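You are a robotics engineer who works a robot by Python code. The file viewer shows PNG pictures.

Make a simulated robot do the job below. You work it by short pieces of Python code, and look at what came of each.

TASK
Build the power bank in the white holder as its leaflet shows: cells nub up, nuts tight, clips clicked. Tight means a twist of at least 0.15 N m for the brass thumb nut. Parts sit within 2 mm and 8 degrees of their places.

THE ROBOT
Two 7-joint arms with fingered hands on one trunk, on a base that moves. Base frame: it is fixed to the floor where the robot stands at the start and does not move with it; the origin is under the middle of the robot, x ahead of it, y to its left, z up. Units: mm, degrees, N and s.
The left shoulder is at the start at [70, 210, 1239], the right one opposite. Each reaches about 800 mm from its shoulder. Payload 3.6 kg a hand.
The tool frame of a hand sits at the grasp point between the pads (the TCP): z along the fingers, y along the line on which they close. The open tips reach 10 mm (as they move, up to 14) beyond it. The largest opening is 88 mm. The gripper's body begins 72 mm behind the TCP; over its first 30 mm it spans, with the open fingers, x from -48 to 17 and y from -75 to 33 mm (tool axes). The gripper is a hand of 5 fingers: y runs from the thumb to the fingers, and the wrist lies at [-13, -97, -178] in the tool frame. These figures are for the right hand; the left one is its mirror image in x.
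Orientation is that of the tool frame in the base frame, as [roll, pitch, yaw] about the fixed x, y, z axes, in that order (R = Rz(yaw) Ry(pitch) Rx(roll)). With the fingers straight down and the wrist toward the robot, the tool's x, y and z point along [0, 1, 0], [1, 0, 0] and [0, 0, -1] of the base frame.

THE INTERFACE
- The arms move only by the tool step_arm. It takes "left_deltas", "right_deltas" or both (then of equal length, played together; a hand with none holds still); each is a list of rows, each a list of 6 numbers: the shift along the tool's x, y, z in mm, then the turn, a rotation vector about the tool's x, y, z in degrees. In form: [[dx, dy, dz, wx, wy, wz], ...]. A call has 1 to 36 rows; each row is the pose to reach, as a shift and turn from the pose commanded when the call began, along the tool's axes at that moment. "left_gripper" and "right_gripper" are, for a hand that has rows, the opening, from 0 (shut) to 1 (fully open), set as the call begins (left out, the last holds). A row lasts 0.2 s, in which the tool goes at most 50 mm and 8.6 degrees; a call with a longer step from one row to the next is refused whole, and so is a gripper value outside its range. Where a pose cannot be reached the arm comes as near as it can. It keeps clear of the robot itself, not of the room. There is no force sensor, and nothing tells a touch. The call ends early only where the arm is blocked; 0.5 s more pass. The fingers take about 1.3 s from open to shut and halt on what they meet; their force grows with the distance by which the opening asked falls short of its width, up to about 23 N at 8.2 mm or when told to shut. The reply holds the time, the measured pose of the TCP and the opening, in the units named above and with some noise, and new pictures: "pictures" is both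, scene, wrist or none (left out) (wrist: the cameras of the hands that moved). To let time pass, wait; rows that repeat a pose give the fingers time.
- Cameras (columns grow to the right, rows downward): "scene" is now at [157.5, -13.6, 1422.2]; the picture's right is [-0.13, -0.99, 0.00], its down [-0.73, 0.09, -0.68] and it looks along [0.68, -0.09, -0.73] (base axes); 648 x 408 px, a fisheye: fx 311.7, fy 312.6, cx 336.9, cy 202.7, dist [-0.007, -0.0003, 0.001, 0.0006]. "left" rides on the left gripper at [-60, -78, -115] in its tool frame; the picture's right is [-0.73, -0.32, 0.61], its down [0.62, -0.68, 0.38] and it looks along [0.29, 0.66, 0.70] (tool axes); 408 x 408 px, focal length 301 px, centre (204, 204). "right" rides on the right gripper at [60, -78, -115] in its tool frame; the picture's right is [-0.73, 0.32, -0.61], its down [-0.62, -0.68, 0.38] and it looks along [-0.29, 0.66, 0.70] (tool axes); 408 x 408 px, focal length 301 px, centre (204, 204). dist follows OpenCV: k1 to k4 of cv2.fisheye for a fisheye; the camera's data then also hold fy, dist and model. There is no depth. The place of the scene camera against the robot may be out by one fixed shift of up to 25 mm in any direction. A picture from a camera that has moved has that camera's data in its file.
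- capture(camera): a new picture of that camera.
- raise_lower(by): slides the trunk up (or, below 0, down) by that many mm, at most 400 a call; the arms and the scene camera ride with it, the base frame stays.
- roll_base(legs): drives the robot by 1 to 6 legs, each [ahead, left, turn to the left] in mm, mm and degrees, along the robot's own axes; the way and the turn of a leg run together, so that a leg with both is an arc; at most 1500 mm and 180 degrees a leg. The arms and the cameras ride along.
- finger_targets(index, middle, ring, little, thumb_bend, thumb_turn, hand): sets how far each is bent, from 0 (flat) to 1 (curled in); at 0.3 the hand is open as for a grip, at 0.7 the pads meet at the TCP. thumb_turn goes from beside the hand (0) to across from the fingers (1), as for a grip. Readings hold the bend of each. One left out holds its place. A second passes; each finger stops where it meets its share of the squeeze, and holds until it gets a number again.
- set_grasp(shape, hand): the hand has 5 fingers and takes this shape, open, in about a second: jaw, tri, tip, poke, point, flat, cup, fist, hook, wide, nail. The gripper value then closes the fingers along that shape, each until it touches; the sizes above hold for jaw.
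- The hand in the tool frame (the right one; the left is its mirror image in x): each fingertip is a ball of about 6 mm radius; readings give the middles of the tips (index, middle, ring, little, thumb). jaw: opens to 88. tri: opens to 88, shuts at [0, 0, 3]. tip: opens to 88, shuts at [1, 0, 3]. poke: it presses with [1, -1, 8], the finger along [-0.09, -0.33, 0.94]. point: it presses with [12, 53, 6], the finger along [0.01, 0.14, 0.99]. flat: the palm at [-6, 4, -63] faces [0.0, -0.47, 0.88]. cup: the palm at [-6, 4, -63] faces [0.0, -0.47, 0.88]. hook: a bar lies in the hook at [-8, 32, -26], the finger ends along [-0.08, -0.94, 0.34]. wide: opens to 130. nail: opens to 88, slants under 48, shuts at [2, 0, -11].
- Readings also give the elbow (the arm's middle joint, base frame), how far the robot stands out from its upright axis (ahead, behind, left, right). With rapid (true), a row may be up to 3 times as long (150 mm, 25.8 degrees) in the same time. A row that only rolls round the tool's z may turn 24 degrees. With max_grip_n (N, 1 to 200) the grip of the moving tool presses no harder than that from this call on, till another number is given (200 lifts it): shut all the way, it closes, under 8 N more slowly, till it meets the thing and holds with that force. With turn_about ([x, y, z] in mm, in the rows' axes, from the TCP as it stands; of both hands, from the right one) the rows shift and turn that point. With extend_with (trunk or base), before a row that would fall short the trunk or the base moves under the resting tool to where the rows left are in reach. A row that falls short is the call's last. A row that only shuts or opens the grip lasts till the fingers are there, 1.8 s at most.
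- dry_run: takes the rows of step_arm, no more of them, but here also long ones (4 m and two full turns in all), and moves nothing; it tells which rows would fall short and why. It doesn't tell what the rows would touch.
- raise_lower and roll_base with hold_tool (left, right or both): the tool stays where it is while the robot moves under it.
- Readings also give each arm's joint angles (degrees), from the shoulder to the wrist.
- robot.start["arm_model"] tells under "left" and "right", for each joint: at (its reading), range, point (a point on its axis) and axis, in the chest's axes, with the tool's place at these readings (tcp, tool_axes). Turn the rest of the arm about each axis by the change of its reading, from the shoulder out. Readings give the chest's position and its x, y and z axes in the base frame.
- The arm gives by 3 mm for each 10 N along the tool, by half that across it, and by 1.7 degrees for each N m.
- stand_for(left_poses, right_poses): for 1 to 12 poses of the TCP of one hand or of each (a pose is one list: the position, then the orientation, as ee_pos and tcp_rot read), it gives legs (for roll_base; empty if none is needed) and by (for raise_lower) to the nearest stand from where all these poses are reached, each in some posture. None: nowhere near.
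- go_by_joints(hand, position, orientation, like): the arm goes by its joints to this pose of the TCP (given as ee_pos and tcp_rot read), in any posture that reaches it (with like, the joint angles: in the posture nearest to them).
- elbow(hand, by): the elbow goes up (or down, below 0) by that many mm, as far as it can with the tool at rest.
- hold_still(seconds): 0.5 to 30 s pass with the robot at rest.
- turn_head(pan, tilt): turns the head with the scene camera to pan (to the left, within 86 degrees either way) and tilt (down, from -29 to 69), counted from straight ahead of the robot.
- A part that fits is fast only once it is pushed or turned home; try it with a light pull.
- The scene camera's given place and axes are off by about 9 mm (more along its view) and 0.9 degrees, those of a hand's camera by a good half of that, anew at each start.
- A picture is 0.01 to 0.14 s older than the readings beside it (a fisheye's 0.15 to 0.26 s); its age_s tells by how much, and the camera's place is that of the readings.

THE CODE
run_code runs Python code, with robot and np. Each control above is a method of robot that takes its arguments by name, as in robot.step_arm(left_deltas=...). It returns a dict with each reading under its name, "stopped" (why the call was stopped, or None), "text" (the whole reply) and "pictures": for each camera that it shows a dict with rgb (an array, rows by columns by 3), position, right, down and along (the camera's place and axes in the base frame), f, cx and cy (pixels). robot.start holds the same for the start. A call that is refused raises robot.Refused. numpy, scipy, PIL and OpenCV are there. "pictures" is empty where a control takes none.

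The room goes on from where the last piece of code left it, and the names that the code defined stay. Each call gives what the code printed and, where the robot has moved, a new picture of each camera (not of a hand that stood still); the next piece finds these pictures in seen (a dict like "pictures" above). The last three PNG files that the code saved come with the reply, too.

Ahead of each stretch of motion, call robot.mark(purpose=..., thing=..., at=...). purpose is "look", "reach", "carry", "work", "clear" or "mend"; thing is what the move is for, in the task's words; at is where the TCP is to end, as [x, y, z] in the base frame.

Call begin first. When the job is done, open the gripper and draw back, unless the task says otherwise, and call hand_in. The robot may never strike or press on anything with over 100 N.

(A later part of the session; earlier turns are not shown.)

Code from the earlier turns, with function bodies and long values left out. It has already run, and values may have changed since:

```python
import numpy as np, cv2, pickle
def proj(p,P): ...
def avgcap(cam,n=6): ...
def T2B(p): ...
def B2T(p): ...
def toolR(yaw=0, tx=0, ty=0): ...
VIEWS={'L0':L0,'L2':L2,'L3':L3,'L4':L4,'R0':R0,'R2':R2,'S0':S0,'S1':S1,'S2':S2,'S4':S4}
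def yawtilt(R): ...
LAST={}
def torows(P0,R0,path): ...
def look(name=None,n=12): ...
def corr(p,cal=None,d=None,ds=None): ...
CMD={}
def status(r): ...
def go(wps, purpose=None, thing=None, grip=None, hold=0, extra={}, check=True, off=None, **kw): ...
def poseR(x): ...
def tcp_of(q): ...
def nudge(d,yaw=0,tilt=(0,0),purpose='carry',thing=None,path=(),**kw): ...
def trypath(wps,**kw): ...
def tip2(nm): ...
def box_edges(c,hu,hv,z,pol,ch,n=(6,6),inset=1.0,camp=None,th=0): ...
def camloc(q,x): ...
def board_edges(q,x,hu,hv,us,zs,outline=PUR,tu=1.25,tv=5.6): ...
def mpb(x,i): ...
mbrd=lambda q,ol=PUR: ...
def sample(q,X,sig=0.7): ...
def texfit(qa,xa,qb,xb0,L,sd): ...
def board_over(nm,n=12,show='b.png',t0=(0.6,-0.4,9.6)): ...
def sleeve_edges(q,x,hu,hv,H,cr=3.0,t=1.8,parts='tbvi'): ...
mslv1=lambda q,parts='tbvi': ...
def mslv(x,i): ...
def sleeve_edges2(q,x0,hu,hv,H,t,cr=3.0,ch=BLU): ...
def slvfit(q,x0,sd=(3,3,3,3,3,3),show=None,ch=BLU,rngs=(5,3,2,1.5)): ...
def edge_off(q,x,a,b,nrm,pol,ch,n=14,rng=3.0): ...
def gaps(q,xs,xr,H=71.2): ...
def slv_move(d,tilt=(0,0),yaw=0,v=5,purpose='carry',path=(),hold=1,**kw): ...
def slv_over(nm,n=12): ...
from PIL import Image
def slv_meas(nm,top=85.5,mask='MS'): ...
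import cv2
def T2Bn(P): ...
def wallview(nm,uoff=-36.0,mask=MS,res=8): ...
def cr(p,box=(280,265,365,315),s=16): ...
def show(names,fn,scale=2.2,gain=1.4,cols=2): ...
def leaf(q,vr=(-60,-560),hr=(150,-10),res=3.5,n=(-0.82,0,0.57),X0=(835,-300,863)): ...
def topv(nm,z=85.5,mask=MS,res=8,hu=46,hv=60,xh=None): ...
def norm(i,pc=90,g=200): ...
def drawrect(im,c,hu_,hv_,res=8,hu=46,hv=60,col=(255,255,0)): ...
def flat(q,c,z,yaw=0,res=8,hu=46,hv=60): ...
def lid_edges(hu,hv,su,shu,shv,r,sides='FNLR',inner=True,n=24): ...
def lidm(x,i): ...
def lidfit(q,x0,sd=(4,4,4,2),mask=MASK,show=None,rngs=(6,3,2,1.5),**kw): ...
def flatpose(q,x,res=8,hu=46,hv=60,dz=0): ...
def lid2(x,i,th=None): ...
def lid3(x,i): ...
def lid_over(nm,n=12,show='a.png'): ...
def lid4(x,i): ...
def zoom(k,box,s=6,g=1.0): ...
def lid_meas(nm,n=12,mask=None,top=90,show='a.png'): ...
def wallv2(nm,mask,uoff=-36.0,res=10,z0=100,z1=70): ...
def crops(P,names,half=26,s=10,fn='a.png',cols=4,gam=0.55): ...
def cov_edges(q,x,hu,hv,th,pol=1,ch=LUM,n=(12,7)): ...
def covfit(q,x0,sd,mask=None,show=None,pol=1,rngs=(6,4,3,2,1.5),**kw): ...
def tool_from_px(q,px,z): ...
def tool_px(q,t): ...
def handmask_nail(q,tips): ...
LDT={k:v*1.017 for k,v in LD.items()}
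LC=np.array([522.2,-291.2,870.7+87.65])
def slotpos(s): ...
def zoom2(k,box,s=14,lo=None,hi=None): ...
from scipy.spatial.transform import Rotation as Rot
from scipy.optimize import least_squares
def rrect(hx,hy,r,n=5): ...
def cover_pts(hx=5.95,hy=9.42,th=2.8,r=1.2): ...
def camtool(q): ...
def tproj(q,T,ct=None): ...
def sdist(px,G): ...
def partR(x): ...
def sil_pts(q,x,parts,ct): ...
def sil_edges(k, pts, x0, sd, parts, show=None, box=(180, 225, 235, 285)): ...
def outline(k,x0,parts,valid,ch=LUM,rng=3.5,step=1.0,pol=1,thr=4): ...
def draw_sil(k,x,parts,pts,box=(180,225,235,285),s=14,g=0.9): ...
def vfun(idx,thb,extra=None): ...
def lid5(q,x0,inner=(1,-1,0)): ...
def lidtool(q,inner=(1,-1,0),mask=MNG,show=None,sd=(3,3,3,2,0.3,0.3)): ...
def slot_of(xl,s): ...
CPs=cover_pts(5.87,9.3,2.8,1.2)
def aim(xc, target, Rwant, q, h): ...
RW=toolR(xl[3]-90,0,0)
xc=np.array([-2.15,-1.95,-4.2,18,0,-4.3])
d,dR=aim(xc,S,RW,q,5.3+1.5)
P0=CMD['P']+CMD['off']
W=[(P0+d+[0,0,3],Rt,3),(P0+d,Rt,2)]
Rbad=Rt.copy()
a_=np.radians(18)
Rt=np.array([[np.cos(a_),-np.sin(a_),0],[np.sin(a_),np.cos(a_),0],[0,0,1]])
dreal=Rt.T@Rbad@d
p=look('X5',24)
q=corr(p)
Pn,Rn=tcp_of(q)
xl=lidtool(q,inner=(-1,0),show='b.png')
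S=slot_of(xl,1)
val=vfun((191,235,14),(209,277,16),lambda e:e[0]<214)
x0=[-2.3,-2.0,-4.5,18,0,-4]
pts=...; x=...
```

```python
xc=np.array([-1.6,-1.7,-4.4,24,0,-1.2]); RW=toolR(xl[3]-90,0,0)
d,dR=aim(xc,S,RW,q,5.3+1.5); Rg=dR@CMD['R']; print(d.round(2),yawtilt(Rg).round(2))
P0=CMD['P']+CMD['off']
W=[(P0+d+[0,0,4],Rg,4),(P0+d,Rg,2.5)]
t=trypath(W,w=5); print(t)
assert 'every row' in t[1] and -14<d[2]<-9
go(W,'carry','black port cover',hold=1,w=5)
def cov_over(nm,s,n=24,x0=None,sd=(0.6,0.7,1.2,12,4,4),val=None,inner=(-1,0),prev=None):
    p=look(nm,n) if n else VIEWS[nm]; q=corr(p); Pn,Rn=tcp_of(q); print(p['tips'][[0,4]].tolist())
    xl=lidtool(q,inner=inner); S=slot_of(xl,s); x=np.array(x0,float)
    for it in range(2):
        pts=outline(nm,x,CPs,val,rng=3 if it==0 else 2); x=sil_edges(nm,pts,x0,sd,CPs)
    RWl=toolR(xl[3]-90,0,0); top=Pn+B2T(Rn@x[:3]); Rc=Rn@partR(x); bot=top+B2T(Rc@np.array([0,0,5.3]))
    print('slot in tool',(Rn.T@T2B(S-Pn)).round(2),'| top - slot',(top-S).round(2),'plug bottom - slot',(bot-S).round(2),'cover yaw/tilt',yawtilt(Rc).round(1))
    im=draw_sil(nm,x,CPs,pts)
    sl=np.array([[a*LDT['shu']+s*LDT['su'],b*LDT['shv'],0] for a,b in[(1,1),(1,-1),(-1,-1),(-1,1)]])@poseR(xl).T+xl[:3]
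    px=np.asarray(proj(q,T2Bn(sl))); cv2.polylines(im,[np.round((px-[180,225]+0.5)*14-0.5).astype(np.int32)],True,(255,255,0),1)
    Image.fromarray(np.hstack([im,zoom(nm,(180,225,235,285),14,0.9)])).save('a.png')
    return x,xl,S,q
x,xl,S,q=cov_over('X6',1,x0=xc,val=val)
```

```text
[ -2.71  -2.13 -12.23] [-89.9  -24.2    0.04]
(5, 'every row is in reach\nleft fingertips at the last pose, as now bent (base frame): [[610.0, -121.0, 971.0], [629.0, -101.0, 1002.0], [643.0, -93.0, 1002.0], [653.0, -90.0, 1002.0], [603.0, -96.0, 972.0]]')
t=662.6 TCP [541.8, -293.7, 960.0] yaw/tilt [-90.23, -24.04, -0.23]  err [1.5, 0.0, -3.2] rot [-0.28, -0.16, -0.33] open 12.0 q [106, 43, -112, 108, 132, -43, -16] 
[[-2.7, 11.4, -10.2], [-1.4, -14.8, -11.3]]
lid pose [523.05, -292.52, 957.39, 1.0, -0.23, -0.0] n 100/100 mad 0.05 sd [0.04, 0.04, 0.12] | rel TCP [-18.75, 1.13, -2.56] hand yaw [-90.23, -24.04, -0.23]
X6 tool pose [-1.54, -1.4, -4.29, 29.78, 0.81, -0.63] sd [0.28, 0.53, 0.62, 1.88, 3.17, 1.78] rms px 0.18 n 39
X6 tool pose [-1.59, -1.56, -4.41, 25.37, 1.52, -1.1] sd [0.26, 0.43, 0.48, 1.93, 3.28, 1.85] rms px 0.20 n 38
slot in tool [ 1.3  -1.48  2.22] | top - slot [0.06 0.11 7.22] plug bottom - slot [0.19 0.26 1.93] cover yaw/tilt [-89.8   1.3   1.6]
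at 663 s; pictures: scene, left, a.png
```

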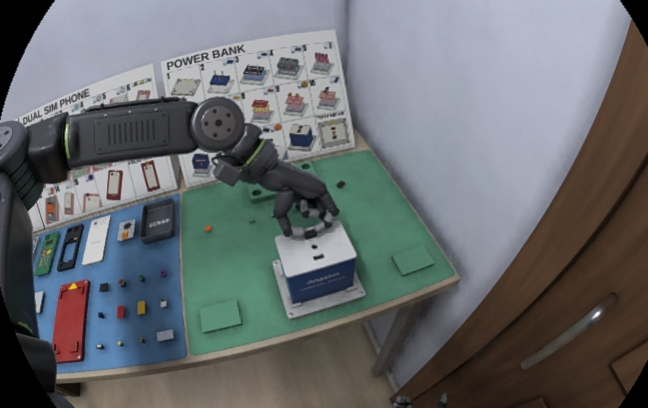

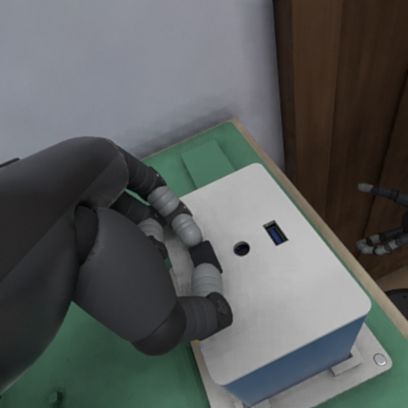

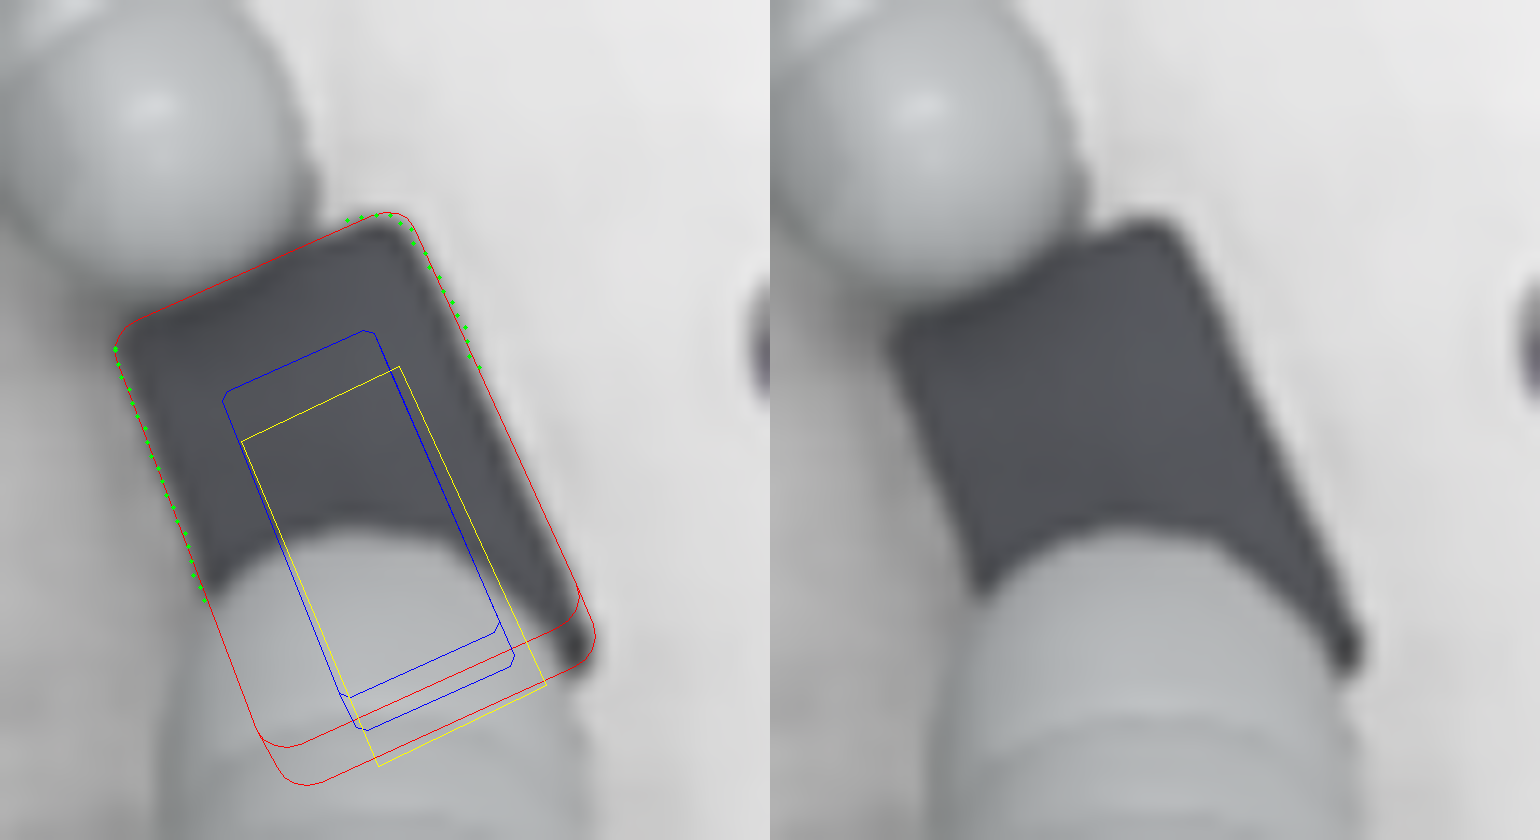

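```python
val=vfun((191,234,14),(207.5,277,15),lambda e:e[1]<272.5)
x,xl,S,q=cov_over('X6',1,n=0,x0=xc,val=val)
Pn,Rn=tcp_of(q); top=Pn+B2T(Rn@x[:3]); bot=top+B2T(Rn@partR(x)@np.array([0,0,5.3])); e=(top+2*bot)/3-S
print(e)
nudge([-np.clip(e[0],-.5,.5),-np.clip(e[1],-.5,.5),-4.8],purpose='carry',thing='black port cover',path=[[-np.clip(e[0],-.5,.5),-np.clip(e[1],-.5,.5),-1.2]],v=1.3,hold=1)
x,xl,S,q=cov_over('X7',1,x0=x,val=val,sd=(0.8,0.9,1.5,12,4,4))
```

```text
[[-2.7, 11.4, -10.2], [-1.4, -14.8, -11.3]]
lid pose [523.05, -292.52, 957.39, 1.0, -0.23, -0.0] n 100/100 mad 0.05 sd [0.04, 0.04, 0.12] | rel TCP [-18.75, 1.13, -2.56] hand yaw [-90.23, -24.04, -0.23]
X6 tool pose [-1.39, -1.52, -4.08, 25.49, 0.17, -0.14] sd [0.19, 0.27, 0.38, 1.28, 1.47, 0.75] rms px 0.17 n 64
X6 tool pose [-1.44, -1.61, -4.18, 25.52, -0.43, 0.19] sd [0.19, 0.26, 0.39, 1.35, 1.15, 0.59] rms px 0.18 n 63
slot in tool [ 1.3  -1.48  2.22] | top - slot [0.1  0.16 6.95] plug bottom - slot [0.24 0.09 1.66] cover yaw/tilt [-90.2   1.5  -0.7]
[0.19353526 0.11595744 3.42184626]
t=663.8 TCP [541.5, -293.4, 957.5] yaw/tilt [-90.27, -23.89, -0.31]  err [1.4, 0.3, -0.9] rot [-0.36, -0.31, -0.36] open 13.0 q [106, 43, -112, 108, 132, -43, -16] 
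[[-2.7, 11.4, -10.2], [-2.9, -15.0, -11.0]]
lid pose [522.51, -291.76, 957.33, 1.03, -0.44, -0.24] n 100/100 mad 0.07 sd [0.04, 0.04, 0.11] | rel TCP [-18.99, 1.67, -0.15] hand yaw [-90.27, -23.89, -0.31]
X7 tool pose [-1.51, -1.43, -3.65, 20.73, -2.83, -1.41] sd [0.28, 0.3, 0.5, 1.38, 1.43, 0.72] rms px 0.63 n 64
X7 tool pose [-1.78, -1.56, -4.03, 23.08, -1.94, -2.05] sd [0.2, 0.27, 0.4, 1.34, 1.1, 0.5] rms px 0.19 n 65
slot in tool [ 0.06 -2.02  0.04] | top - slot [-0.04 -0.43  4.47] plug bottom - slot [-0.11 -0.55 -0.83] cover yaw/tilt [-87.6  -0.8  -1.3]
at 664 s; pictures: scene, a.png
```

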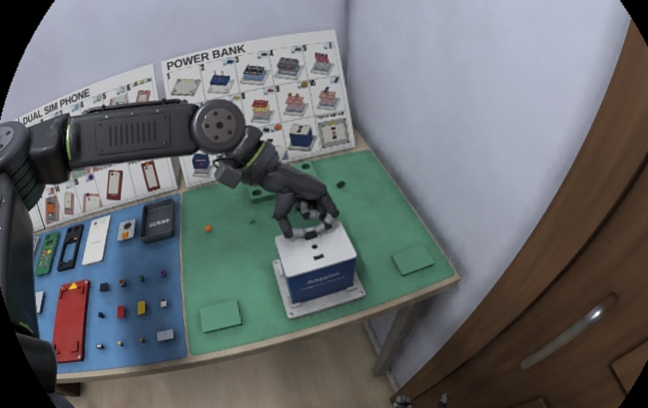

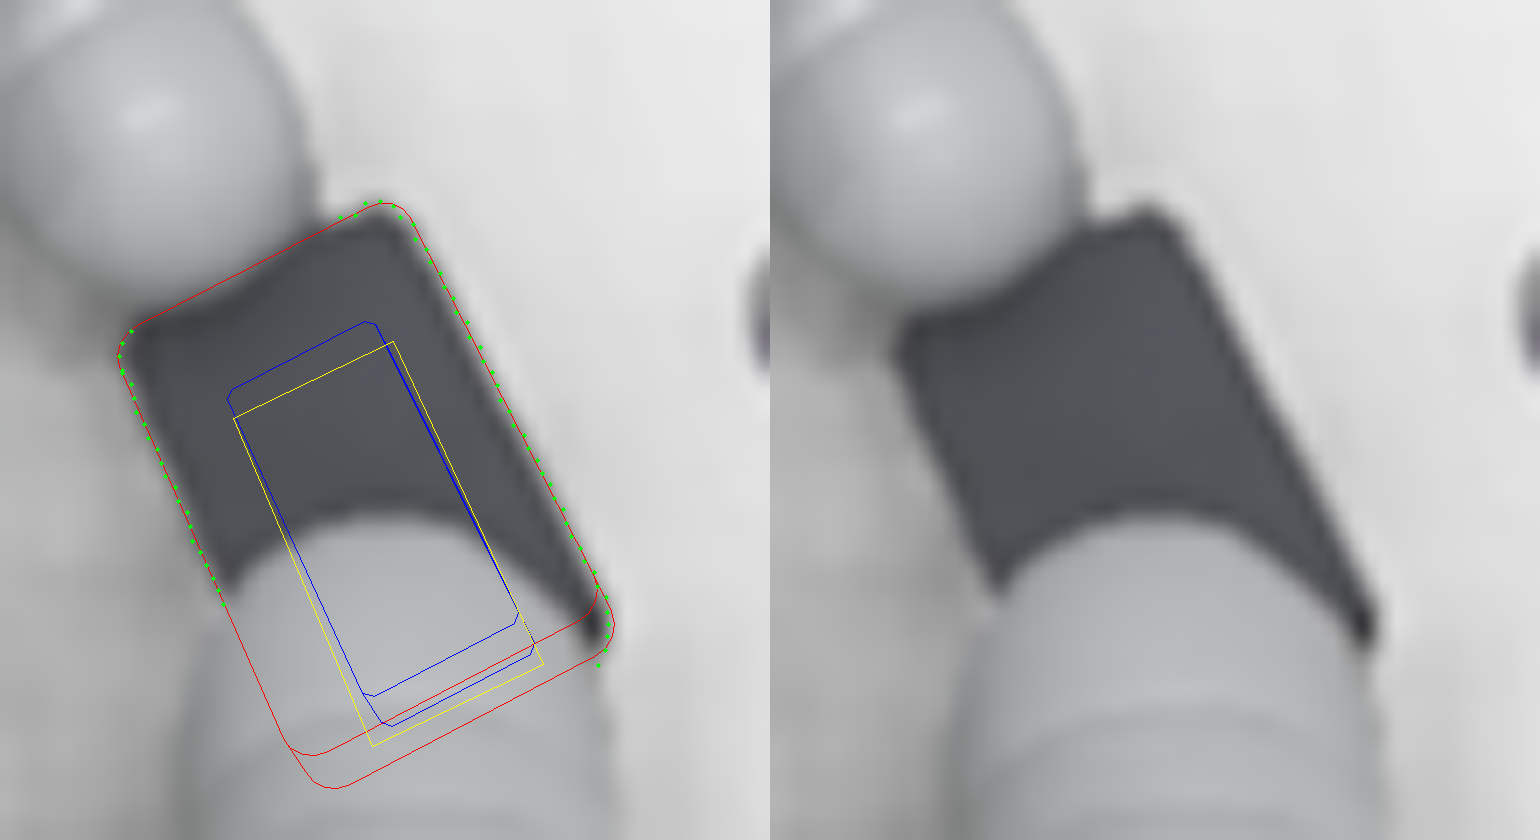

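```python
ps,_=avgcap('scene',60); VIEWS['SCX7']=ps
print({k:(v if k!='rgb' else v.shape) for k,v in ps.items()})
qs=dict(ps)
x0=np.r_[LC,1.0,0,0]
px=np.asarray(proj(qs,T2Bn(np.array([LC])))); print(px)
Image.fromarray(cr(ps,(285,212,340,268),20)).save('c.png')
```

```text
{'position': array([ 333.2, -124.9, 1314.4]), 'right': array([-0.0325, -0.9995,  0.0004]), 'down': array([-0.7085,  0.0227, -0.7054]), 'along': array([ 0.705 , -0.0232, -0.7088]), 'f': 311.7, 'cx': 336.9, 'cy': 202.7, 'fy': 312.6, 'dist': array([-0.007 , -0.0003,  0.001 ,  0.0006]), 'model': 'fisheye', 'age_s': 0.216, 'rgb': (408, 648, 3)}
[[324.22399795 254.29784896]]
at 664 s; pictures: c.png
```

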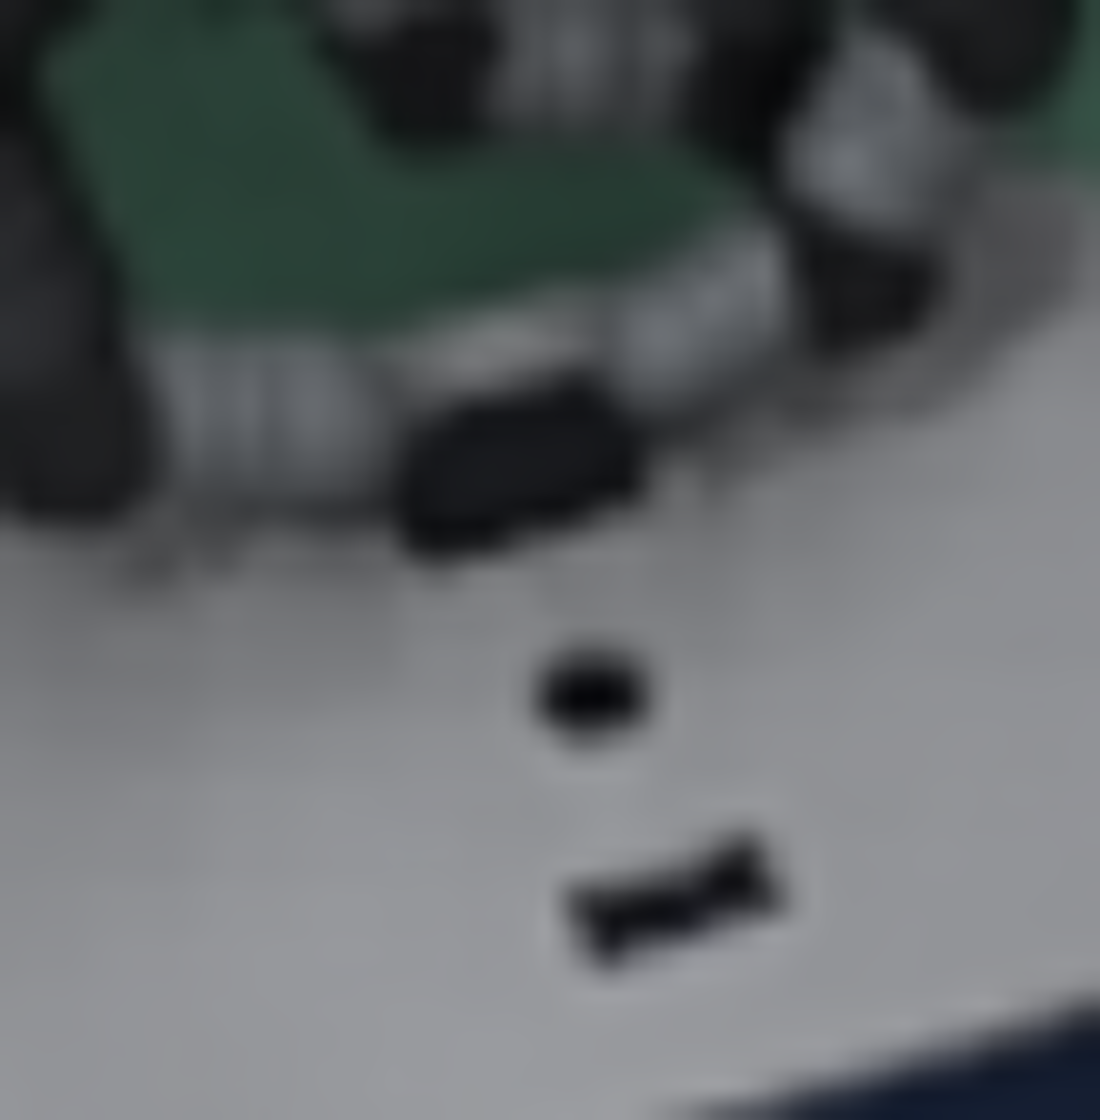

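```python
nudge([-0.4,0,-2.0],purpose='work',thing='black port cover',v=1.0,hold=0)
x,xl,S,q=cov_over('X8',1,n=12,x0=x,val=val,sd=(0.8,0.9,1.5,12,4,4))
```

```text
t=664.7 TCP [540.4, -293.9, 957.3] yaw/tilt [-90.22, -23.96, -0.37]  err [0.8, -0.1, 1.0] rot [-0.41, -0.23, -0.32] open 13.0 q [106, 43, -112, 108, 132, -43, -16] 
[[-3.3, 10.9, -10.0], [-2.8, -15.0, -11.7]]
lid pose [521.34, -292.24, 957.8, 1.07, -0.47, -0.18] n 100/100 mad 0.08 sd [0.04, 0.04, 0.11] | rel TCP [-19.09, 1.63, 0.45] hand yaw [-90.22, -23.96, -0.37]
X8 tool pose [-1.57, -1.2, -3.73, 20.99, -2.57, -2.06] sd [0.27, 0.3, 0.49, 1.31, 1.11, 0.57] rms px 0.18 n 65
X8 tool pose [-1.57, -1.15, -3.71, 21.28, -2.52, -2.05] sd [0.29, 0.32, 0.52, 1.37, 1.24, 0.61] rms px 0.17 n 63
slot in tool [-0.27 -1.98 -0.45] | top - slot [ 0.14 -0.8   3.51] plug bottom - slot [-0.1  -0.99 -1.78] cover yaw/tilt [-87.3  -2.7  -1.8]
at 665 s; pictures: scene, a.png
```

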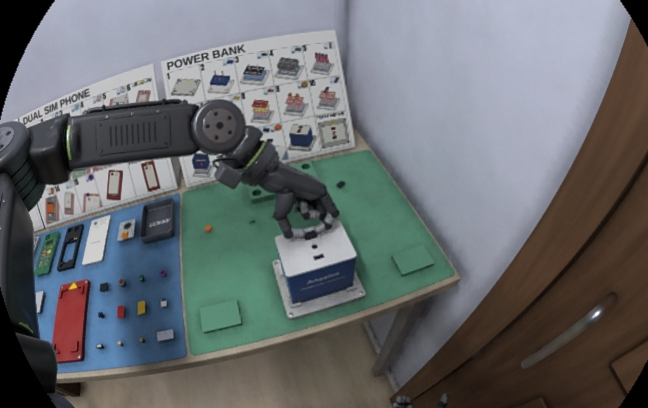

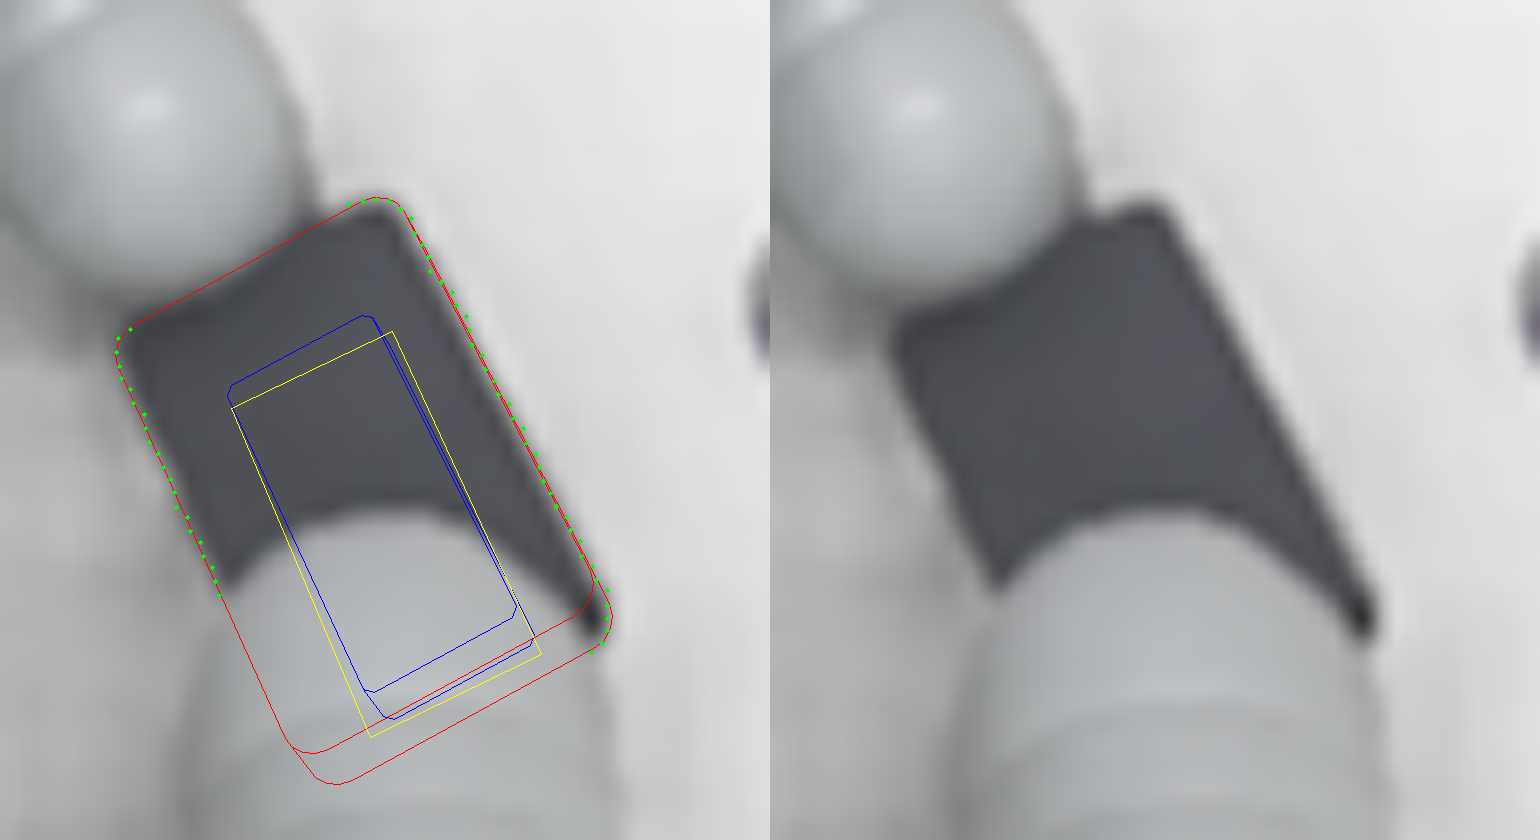

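```python
nudge([0.4,0,3.0],purpose='work',thing='black port cover',v=3,hold=0)
nudge([0,0,0.8],purpose='clear',thing='black port cover',v=1,hold=1,grip=30)
val2=vfun((181,221,14),(210,293,16))
x,xl,S,q=cov_over('X9',1,n=24,x0=x,val=val2,sd=(1.5,1.5,2.5,12,6,4))
```

```text
t=665.5 TCP [541.7, -293.5, 957.5] yaw/tilt [-90.19, -23.94, -0.27]  err [1.7, 0.3, -1.9] rot [-0.32, -0.26, -0.28] open 12.8 q [106, 43, -112, 108, 132, -43, -16] 
t=667.1 TCP [541.8, -293.3, 957.1] yaw/tilt [-90.18, -24.0, -0.28]  err [1.7, 0.5, -3.1] rot [-0.32, -0.2, -0.27] open 29.1 q [106, 43, -112, 108, 132, -43, -16] 
[[-2.4, 21.1, -11.0], [-0.5, -21.9, -10.7]]
lid pose [522.55, -291.75, 957.57, 1.13, -0.51, -0.35] n 94/99 mad 0.09 sd [0.04, 0.04, 0.12] | rel TCP [-19.26, 1.53, 0.45] hand yaw [-90.18, -24.0, -0.28]
X9 tool pose [-2.24, -1.46, -4.39, 21.81, -3.71, -1.82] sd [0.29, 0.33, 0.51, 1.14, 0.79, 0.47] rms px 0.27 n 109
X9 tool pose [-2.1, -1.25, -4.08, 21.98, -3.56, -1.62] sd [0.28, 0.31, 0.49, 1.07, 0.75, 0.46] rms px 0.26 n 111
slot in tool [-0.44 -1.91 -0.43] | top - slot [-0.03 -0.63  4.01] plug bottom - slot [-0.2  -0.91 -1.28] cover yaw/tilt [-87.2  -2.   -2.9]
at 667 s; pictures: scene, left, a.png
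```

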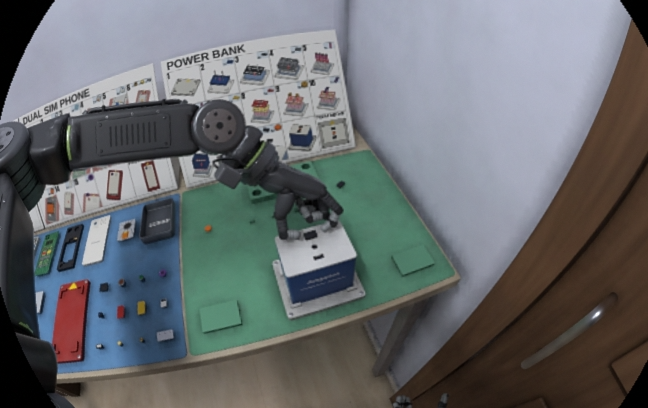

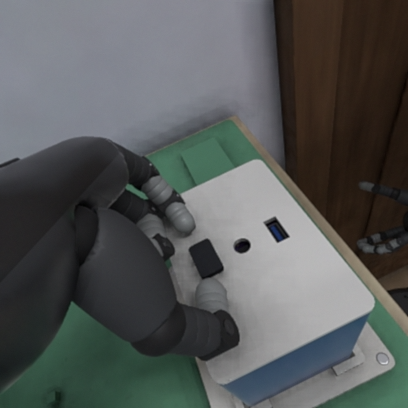

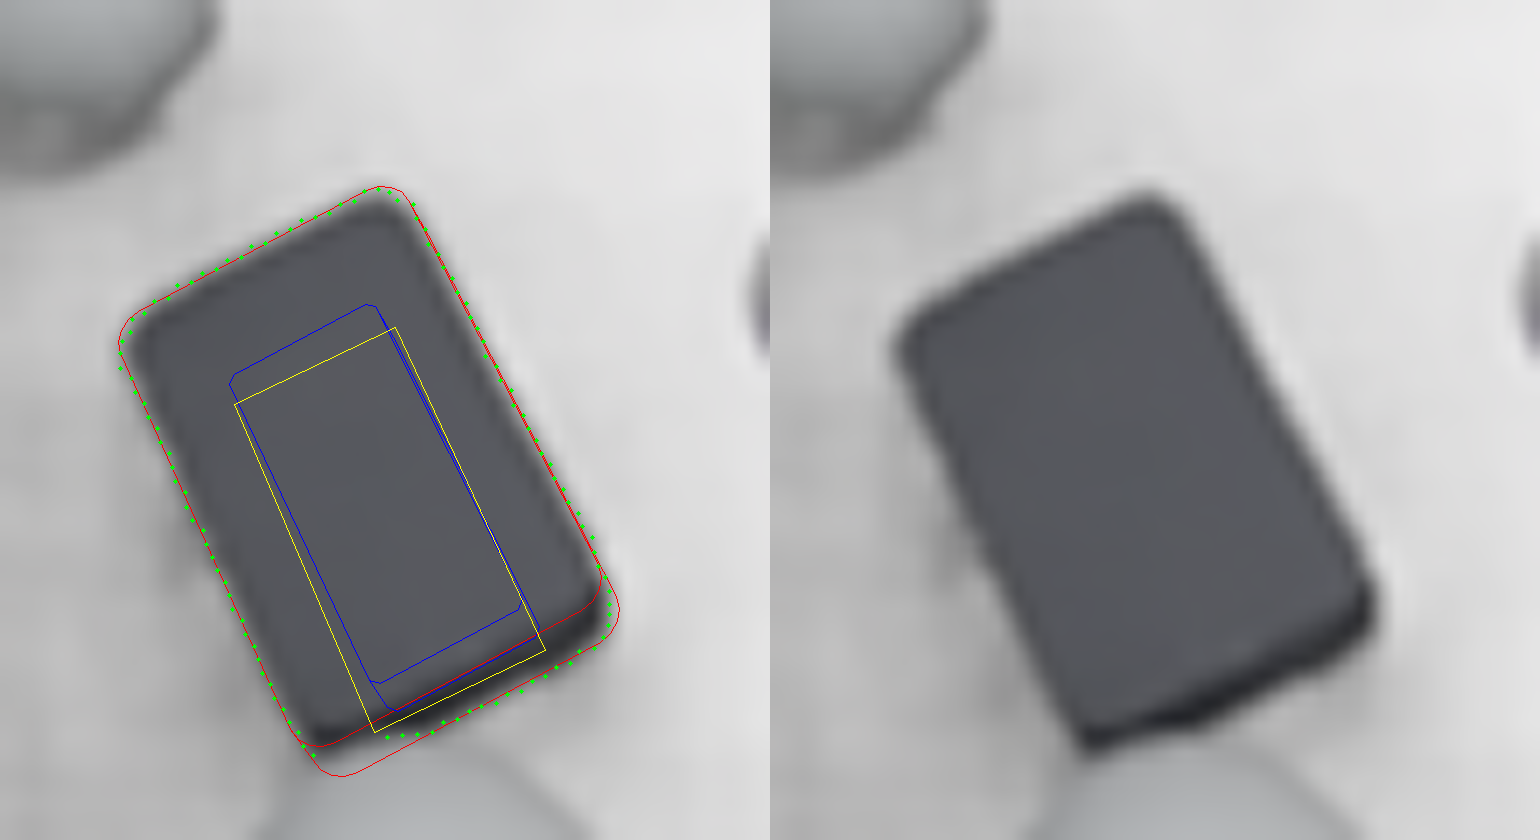

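```python
Pn,Rn=tcp_of(q); P0=CMD['P']+CMD['off']; Rg=toolR(-88.8,0,0)
Pt=S+[0,0,5.3+4.5-4.0]-B2T(Rg@np.array([-2.0,-0.7,0]))
d=Pt-Pn; print(d)
W=[(P0+[0,0,4],CMD['R'],4),(P0+d,Rg,5)]
t=trypath(W); print(t)
go(W,'reach','black port cover',hold=1)
p=look('X10',24); q=corr(p); Pn,Rn=tcp_of(q)
Image.fromarray(zoom('X10',(160,200,290,320),9,0.95)).save('b.png')
```

```text
[1.78860206 1.25216873 6.36375731]
(6, 'every row is in reach\nleft fingertips at the last pose, as now bent (base frame): [[611.0, -130.0, 974.0], [612.0, -104.0, 1004.0], [624.0, -98.0, 1012.0], [632.0, -93.0, 1017.0], [598.0, -89.0, 975.0]]')
t=669.0 TCP [542.9, -292.6, 964.9] yaw/tilt [-88.98, 0.06, -0.24]  err [1.0, -0.1, -1.7] rot [-0.24, -0.06, -0.18] open 29.1 q [123, 39, -126, 123, 98, -29, 11]
at 669 s; pictures: scene, left, b.png
```

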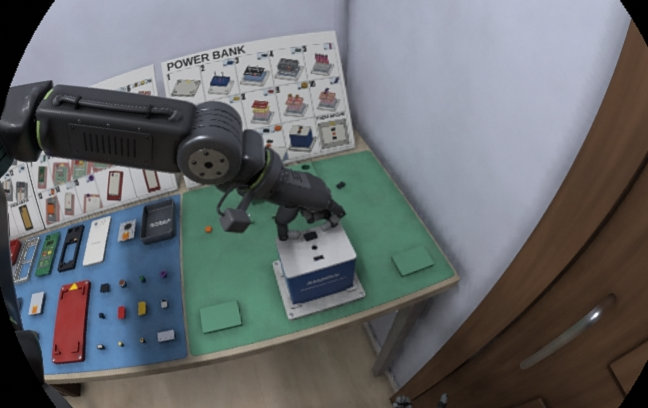

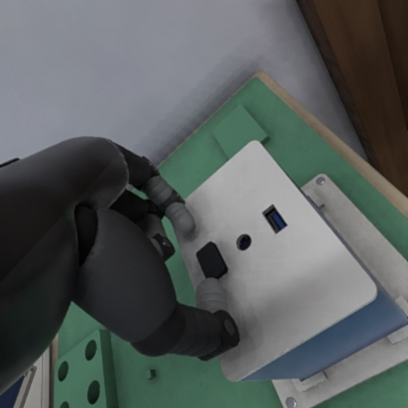

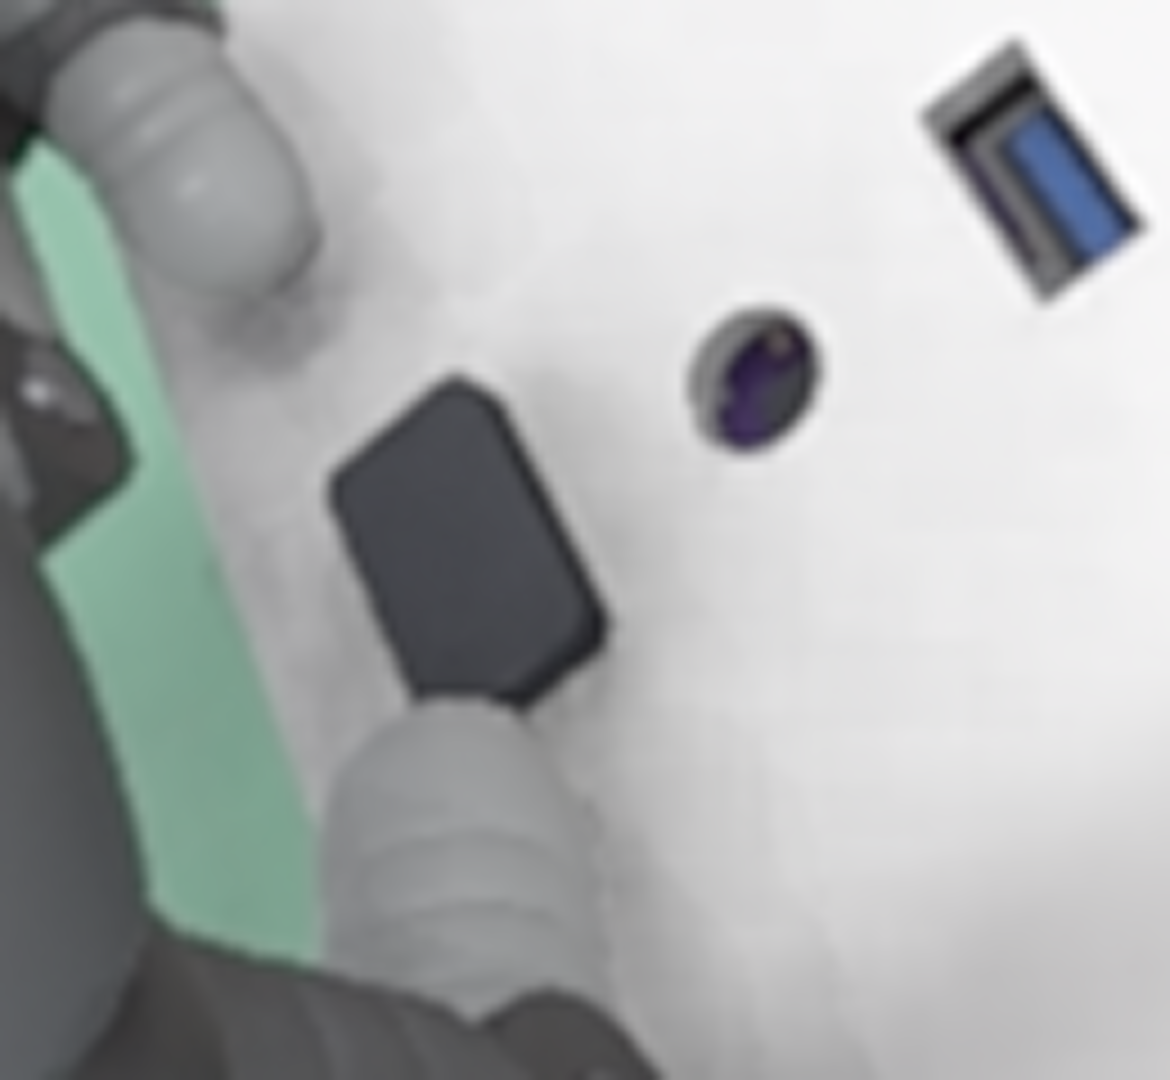

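```python
MNO=np.zeros((408,408),np.uint8)
cv2.fillPoly(MNO,[np.array([(0,160),(95,132),(130,140),(165,168),(194,205),(200,235),(214,236),(232,268),(232,300),(244,325),(240,350),(210,362),(150,360),(75,305),(0,395)],np.int32)],1); MNO=MNO.astype(bool)
FL=np.diag([1.,-1,-1])   # part frame (z down) in the lid frame
def lid_to_px(q,xl,Pl): return np.asarray(proj(q,T2Bn(Pl@poseR(xl).T+xl[:3])))
def part_in_lid(y,P,s): return (P@(Rot.from_euler('yxz',y[3:6],degrees=True).as_matrix()@FL).T)+y[:3]+[s*LDT['su'],0,0]
def tool_guess(q,xl,y,s):
    Pn,Rn=tcp_of(q); top=xl[:3]+poseR(xl)@(y[:3]+[s*LDT['su'],0,0])
    Rc=Rn.T@Rt@poseR(xl)@Rot.from_euler('yxz',y[3:6],degrees=True).as_matrix()@FL
    return np.r_[Rn.T@T2B(top-Pn),Rot.from_matrix(Rc).as_euler('yxz',degrees=True)]
def joint_cover(names,vals,s,y0,sd,inner=(-1,0),mask=None,show='a.png'):
    D=[]; y=np.array(y0,float)
    for k in names:
        q=corr(VIEWS[k]); D.append([q,lidtool(q,inner=inner,mask=MNO if mask is None else mask),None])
    for it in range(2):
        for dd,k,v in zip(D,names,vals):
            dd[2]=outline(k,tool_guess(dd[0],dd[1],y,s),cover_pts(y[6],y[7],y[8],y[9]),v,rng=3.5 if it==0 else 2)
        def f(y):
            P=part_in_lid(y,cover_pts(y[6],y[7],y[8],y[9])[0],s)
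            return np.r_[np.concatenate([sdist(lid_to_px(q,xl,P),pts) for q,xl,pts in D])/0.25,(y-y0)/sd]
        so=least_squares(f,y,loss='soft_l1',x_scale=sd); y=so.x
    cov=np.linalg.inv(so.jac.T@so.jac); n=sum(len(d[2]) for d in D)
    print('du dv ztop roll pitch yaw hx hy th r',y.round(2).tolist(),'\n sd',np.sqrt(np.diag(cov)).round(2).tolist(),'rms %.2f'%(np.sqrt(np.mean(so.fun[:n]**2))*.25),n)
    if show: Image.fromarray(np.hstack([draw_sil(k,tool_guess(q,xl,y,s),cover_pts(*y[6:10]),pts) for k,(q,xl,pts) in zip(names,D)])).save(show)
    return y,D
v10=vfun((181,221,14),(210,293,17.5))
y0=np.array([0,-0.3,4.5,0,0,0,5.85,9.25,2.8,1.4]); sdy=np.array([2,2,3,8,8,5,.3,.3,.6,.6])
y,D=joint_cover(['X9','X10'],[v10,v10],1,y0,sdy)
```

```text
lid pose [522.55, -291.75, 957.56, 1.13, -0.52, -0.35] n 94/99 mad 0.09 sd [0.04, 0.04, 0.12] | rel TCP [-19.26, 1.53, 0.44] hand yaw [-90.18, -24.0, -0.28]
lid pose [522.88, -291.86, 958.7, 0.89, -0.07, 0.21] n 87/89 mad 0.10 sd [0.04, 0.05, 0.13] | rel TCP [-19.99, 0.73, -6.19] hand yaw [-88.98, 0.06, -0.24]
du dv ztop roll pitch yaw hx hy th r [-0.06, -0.16, 4.97, 0.14, -0.28, 1.84, 5.86, 9.39, 2.96, 1.97] 
 sd [0.02, 0.06, 0.11, 0.79, 0.73, 0.22, 0.02, 0.07, 0.15, 0.11] rms 0.18 193
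at 669 s; pictures: a.png
```

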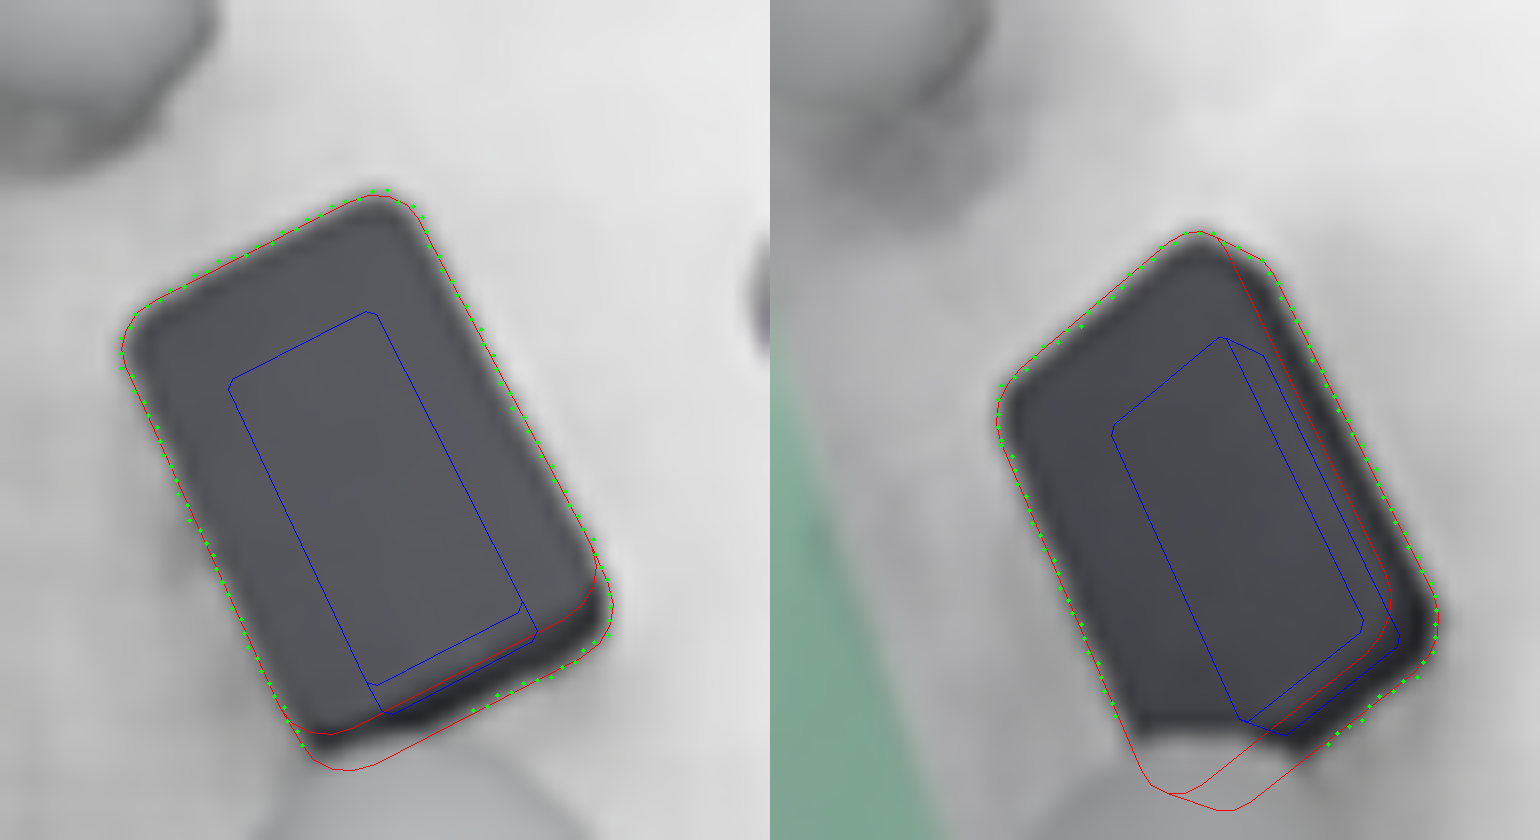

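```python
nudge([1.4,0,-1.5],purpose='work',thing='black port cover',v=0.5,hold=0,grip=0,extra={'max_grip_n':12})
print(LAST['r']['left_fingertips'])
p=look('X11',8); q=corr(p); Pn,Rn=tcp_of(q); xl=lidtool(q,inner=(-1,0)); S=slot_of(xl,1); print('slot in tool',(Rn.T@T2B(S-Pn)).round(2),CMD['P'])
Image.fromarray(zoom('X11',(160,200,290,320),9,0.95)).save('b.png')
```

```text
t=672.1 TCP [544.2, -293.5, 963.0] yaw/tilt [-89.04, 0.02, -0.17]  err [0.9, -1.0, -2.0] rot [-0.17, -0.02, -0.24] open 0.0 q [123, 39, -126, 122, 98, -29, 11] 
[[-3.8, 2.2, -11.7], [7.2, -2.4, -48.0], [21.3, -7.0, -53.2], [30.0, -5.6, -58.3], [-1.8, -5.3, -12.2]]
lid pose [522.64, -292.66, 958.4, 0.86, -0.09, 0.23] n 88/90 mad 0.07 sd [0.04, 0.04, 0.1] | rel TCP [-21.53, 0.84, -4.65] hand yaw [-89.04, 0.02, -0.17]
slot in tool [-2.47 -1.18  4.72] [ 543.26687387 -292.53266867  965.05624223]
at 672 s; pictures: scene, left, b.png
```

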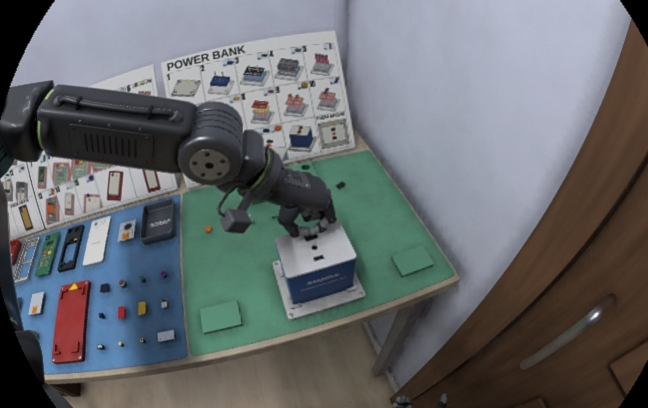

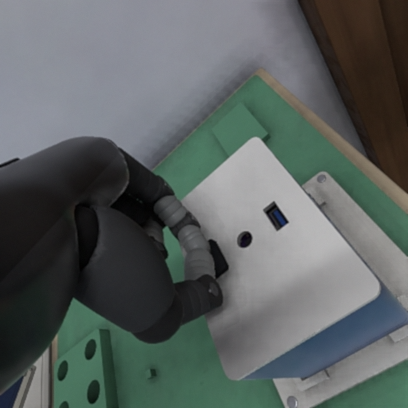

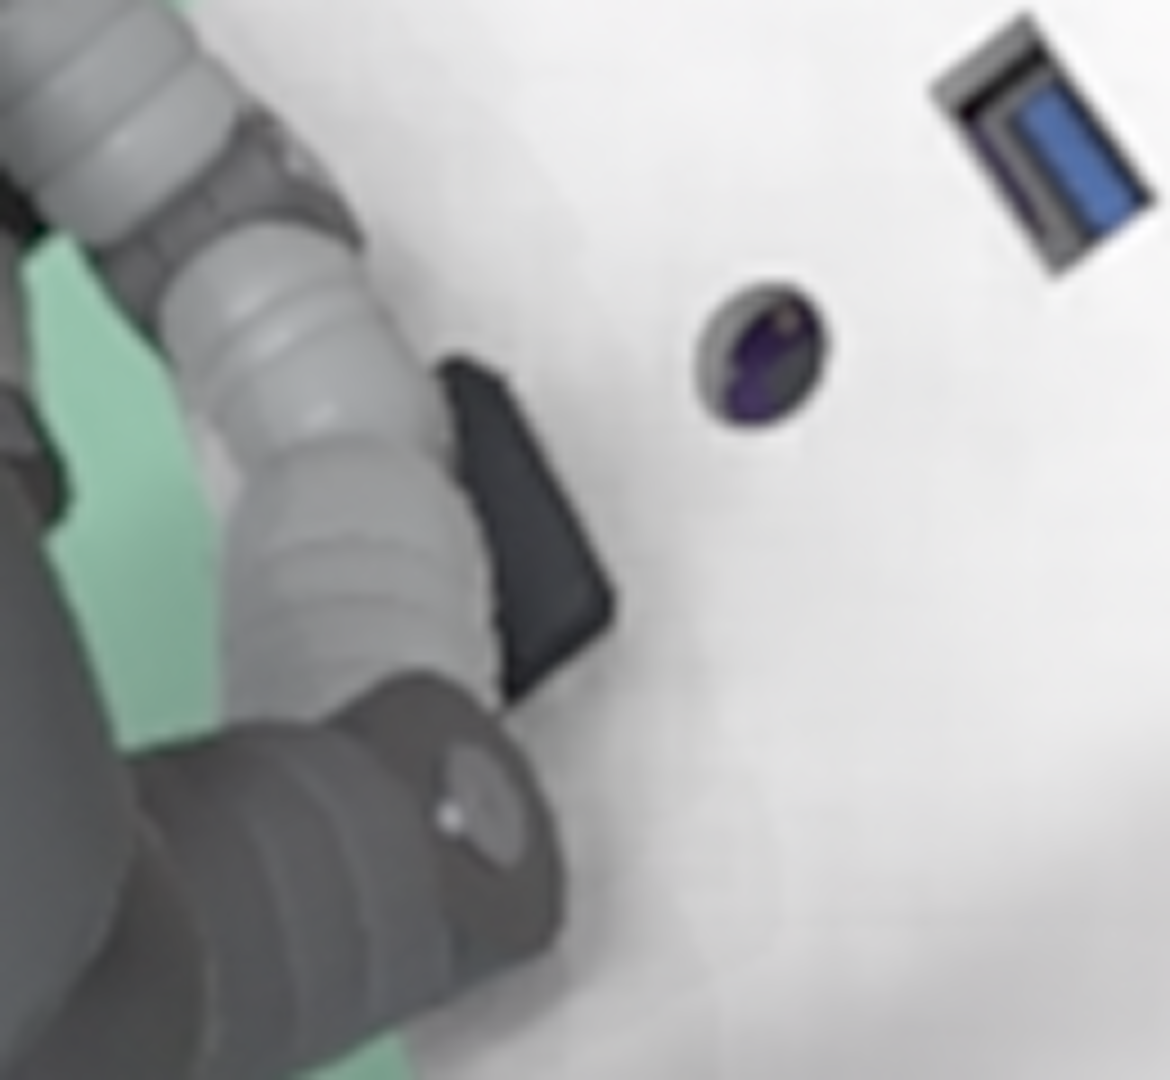

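```python
nudge([0,0,-11.5],purpose='work',thing='black port cover',path=[[0,0,-4]],v=2,hold=0)
print(LAST['r']['left_fingertips'])
p=look('X12',12); q=corr(p); Pn,Rn=tcp_of(q); xl=lidtool(q,inner=(-1,0)); S=slot_of(xl,1); print('slot in tool',(Rn.T@T2B(S-Pn)).round(2),CMD['P'])
def lidview(k,z=0,c=(19,0),hu=22,hv=22,res=16,inner=(-1,0),mask=None):
    q=corr(VIEWS[k]); xl=lidtool(q,inner=inner,mask=MNO if mask is None else mask)
    us=np.arange(hu,-hu,-1/res)+c[0]; vs=np.arange(hv,-hv,-1/res)+c[1]; V,U=np.meshgrid(vs,us)
    px=lid_to_px(q,xl,np.c_[U.ravel(),V.ravel(),z+0*U.ravel()]).reshape(U.shape+(2,))
    im=norm(cv2.remap(q['rgb'].astype(np.float32),px[...,0].astype(np.float32),px[...,1].astype(np.float32),cv2.INTER_CUBIC),90,240)
    for s in (1,-1): drawrect(im,(s*LDT['su']-c[0],-c[1]),5.86,9.39,res,hu,hv,(255,0,0))
    cv2.circle(im,(int((hv+c[1])*res),int((hu+c[0])*res)),int(6.85*res),(255,0,0),1)
    return im
Image.fromarray(np.hstack([lidview(k) for k in ['X11','X12']])).save('b.png')
```

```text
t=673.8 TCP [545.3, -292.2, 957.3] yaw/tilt [-89.08, 0.11, -0.52]  err [2.0, 0.3, 3.8] rot [-0.51, -0.12, -0.28] open 0.0 q [122, 39, -126, 122, 96, -28, 12] 
[[-3.8, 2.2, -11.7], [7.4, -1.2, -48.2], [21.5, -4.0, -54.5], [30.4, -4.7, -59.4], [-1.8, -5.3, -12.2]]
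lid pose [523.79, -291.55, 958.12, 0.75, -0.13, 0.26] n 88/89 mad 0.08 sd [0.04, 0.05, 0.11] | rel TCP [-21.48, 0.69, 0.8] hand yaw [-89.08, 0.11, -0.52]
slot in tool [-2.43 -0.97 -0.72] [ 543.26687387 -292.53266867  953.55624223]
lid pose [522.64, -292.64, 958.44, 0.85, -0.05, 0.22] n 86/88 mad 0.08 sd [0.04, 0.05, 0.13] | rel TCP [-21.52, 0.86, -4.6] hand yaw [-89.04, 0.02, -0.17]
lid pose [523.78, -291.47, 958.31, 0.74, 0.02, 0.16] n 84/87 mad 0.09 sd [0.04, 0.06, 0.14] | rel TCP [-21.5, 0.76, 0.99] hand yaw [-89.08, 0.11, -0.52]
at 674 s; pictures: scene, left, b.png
```

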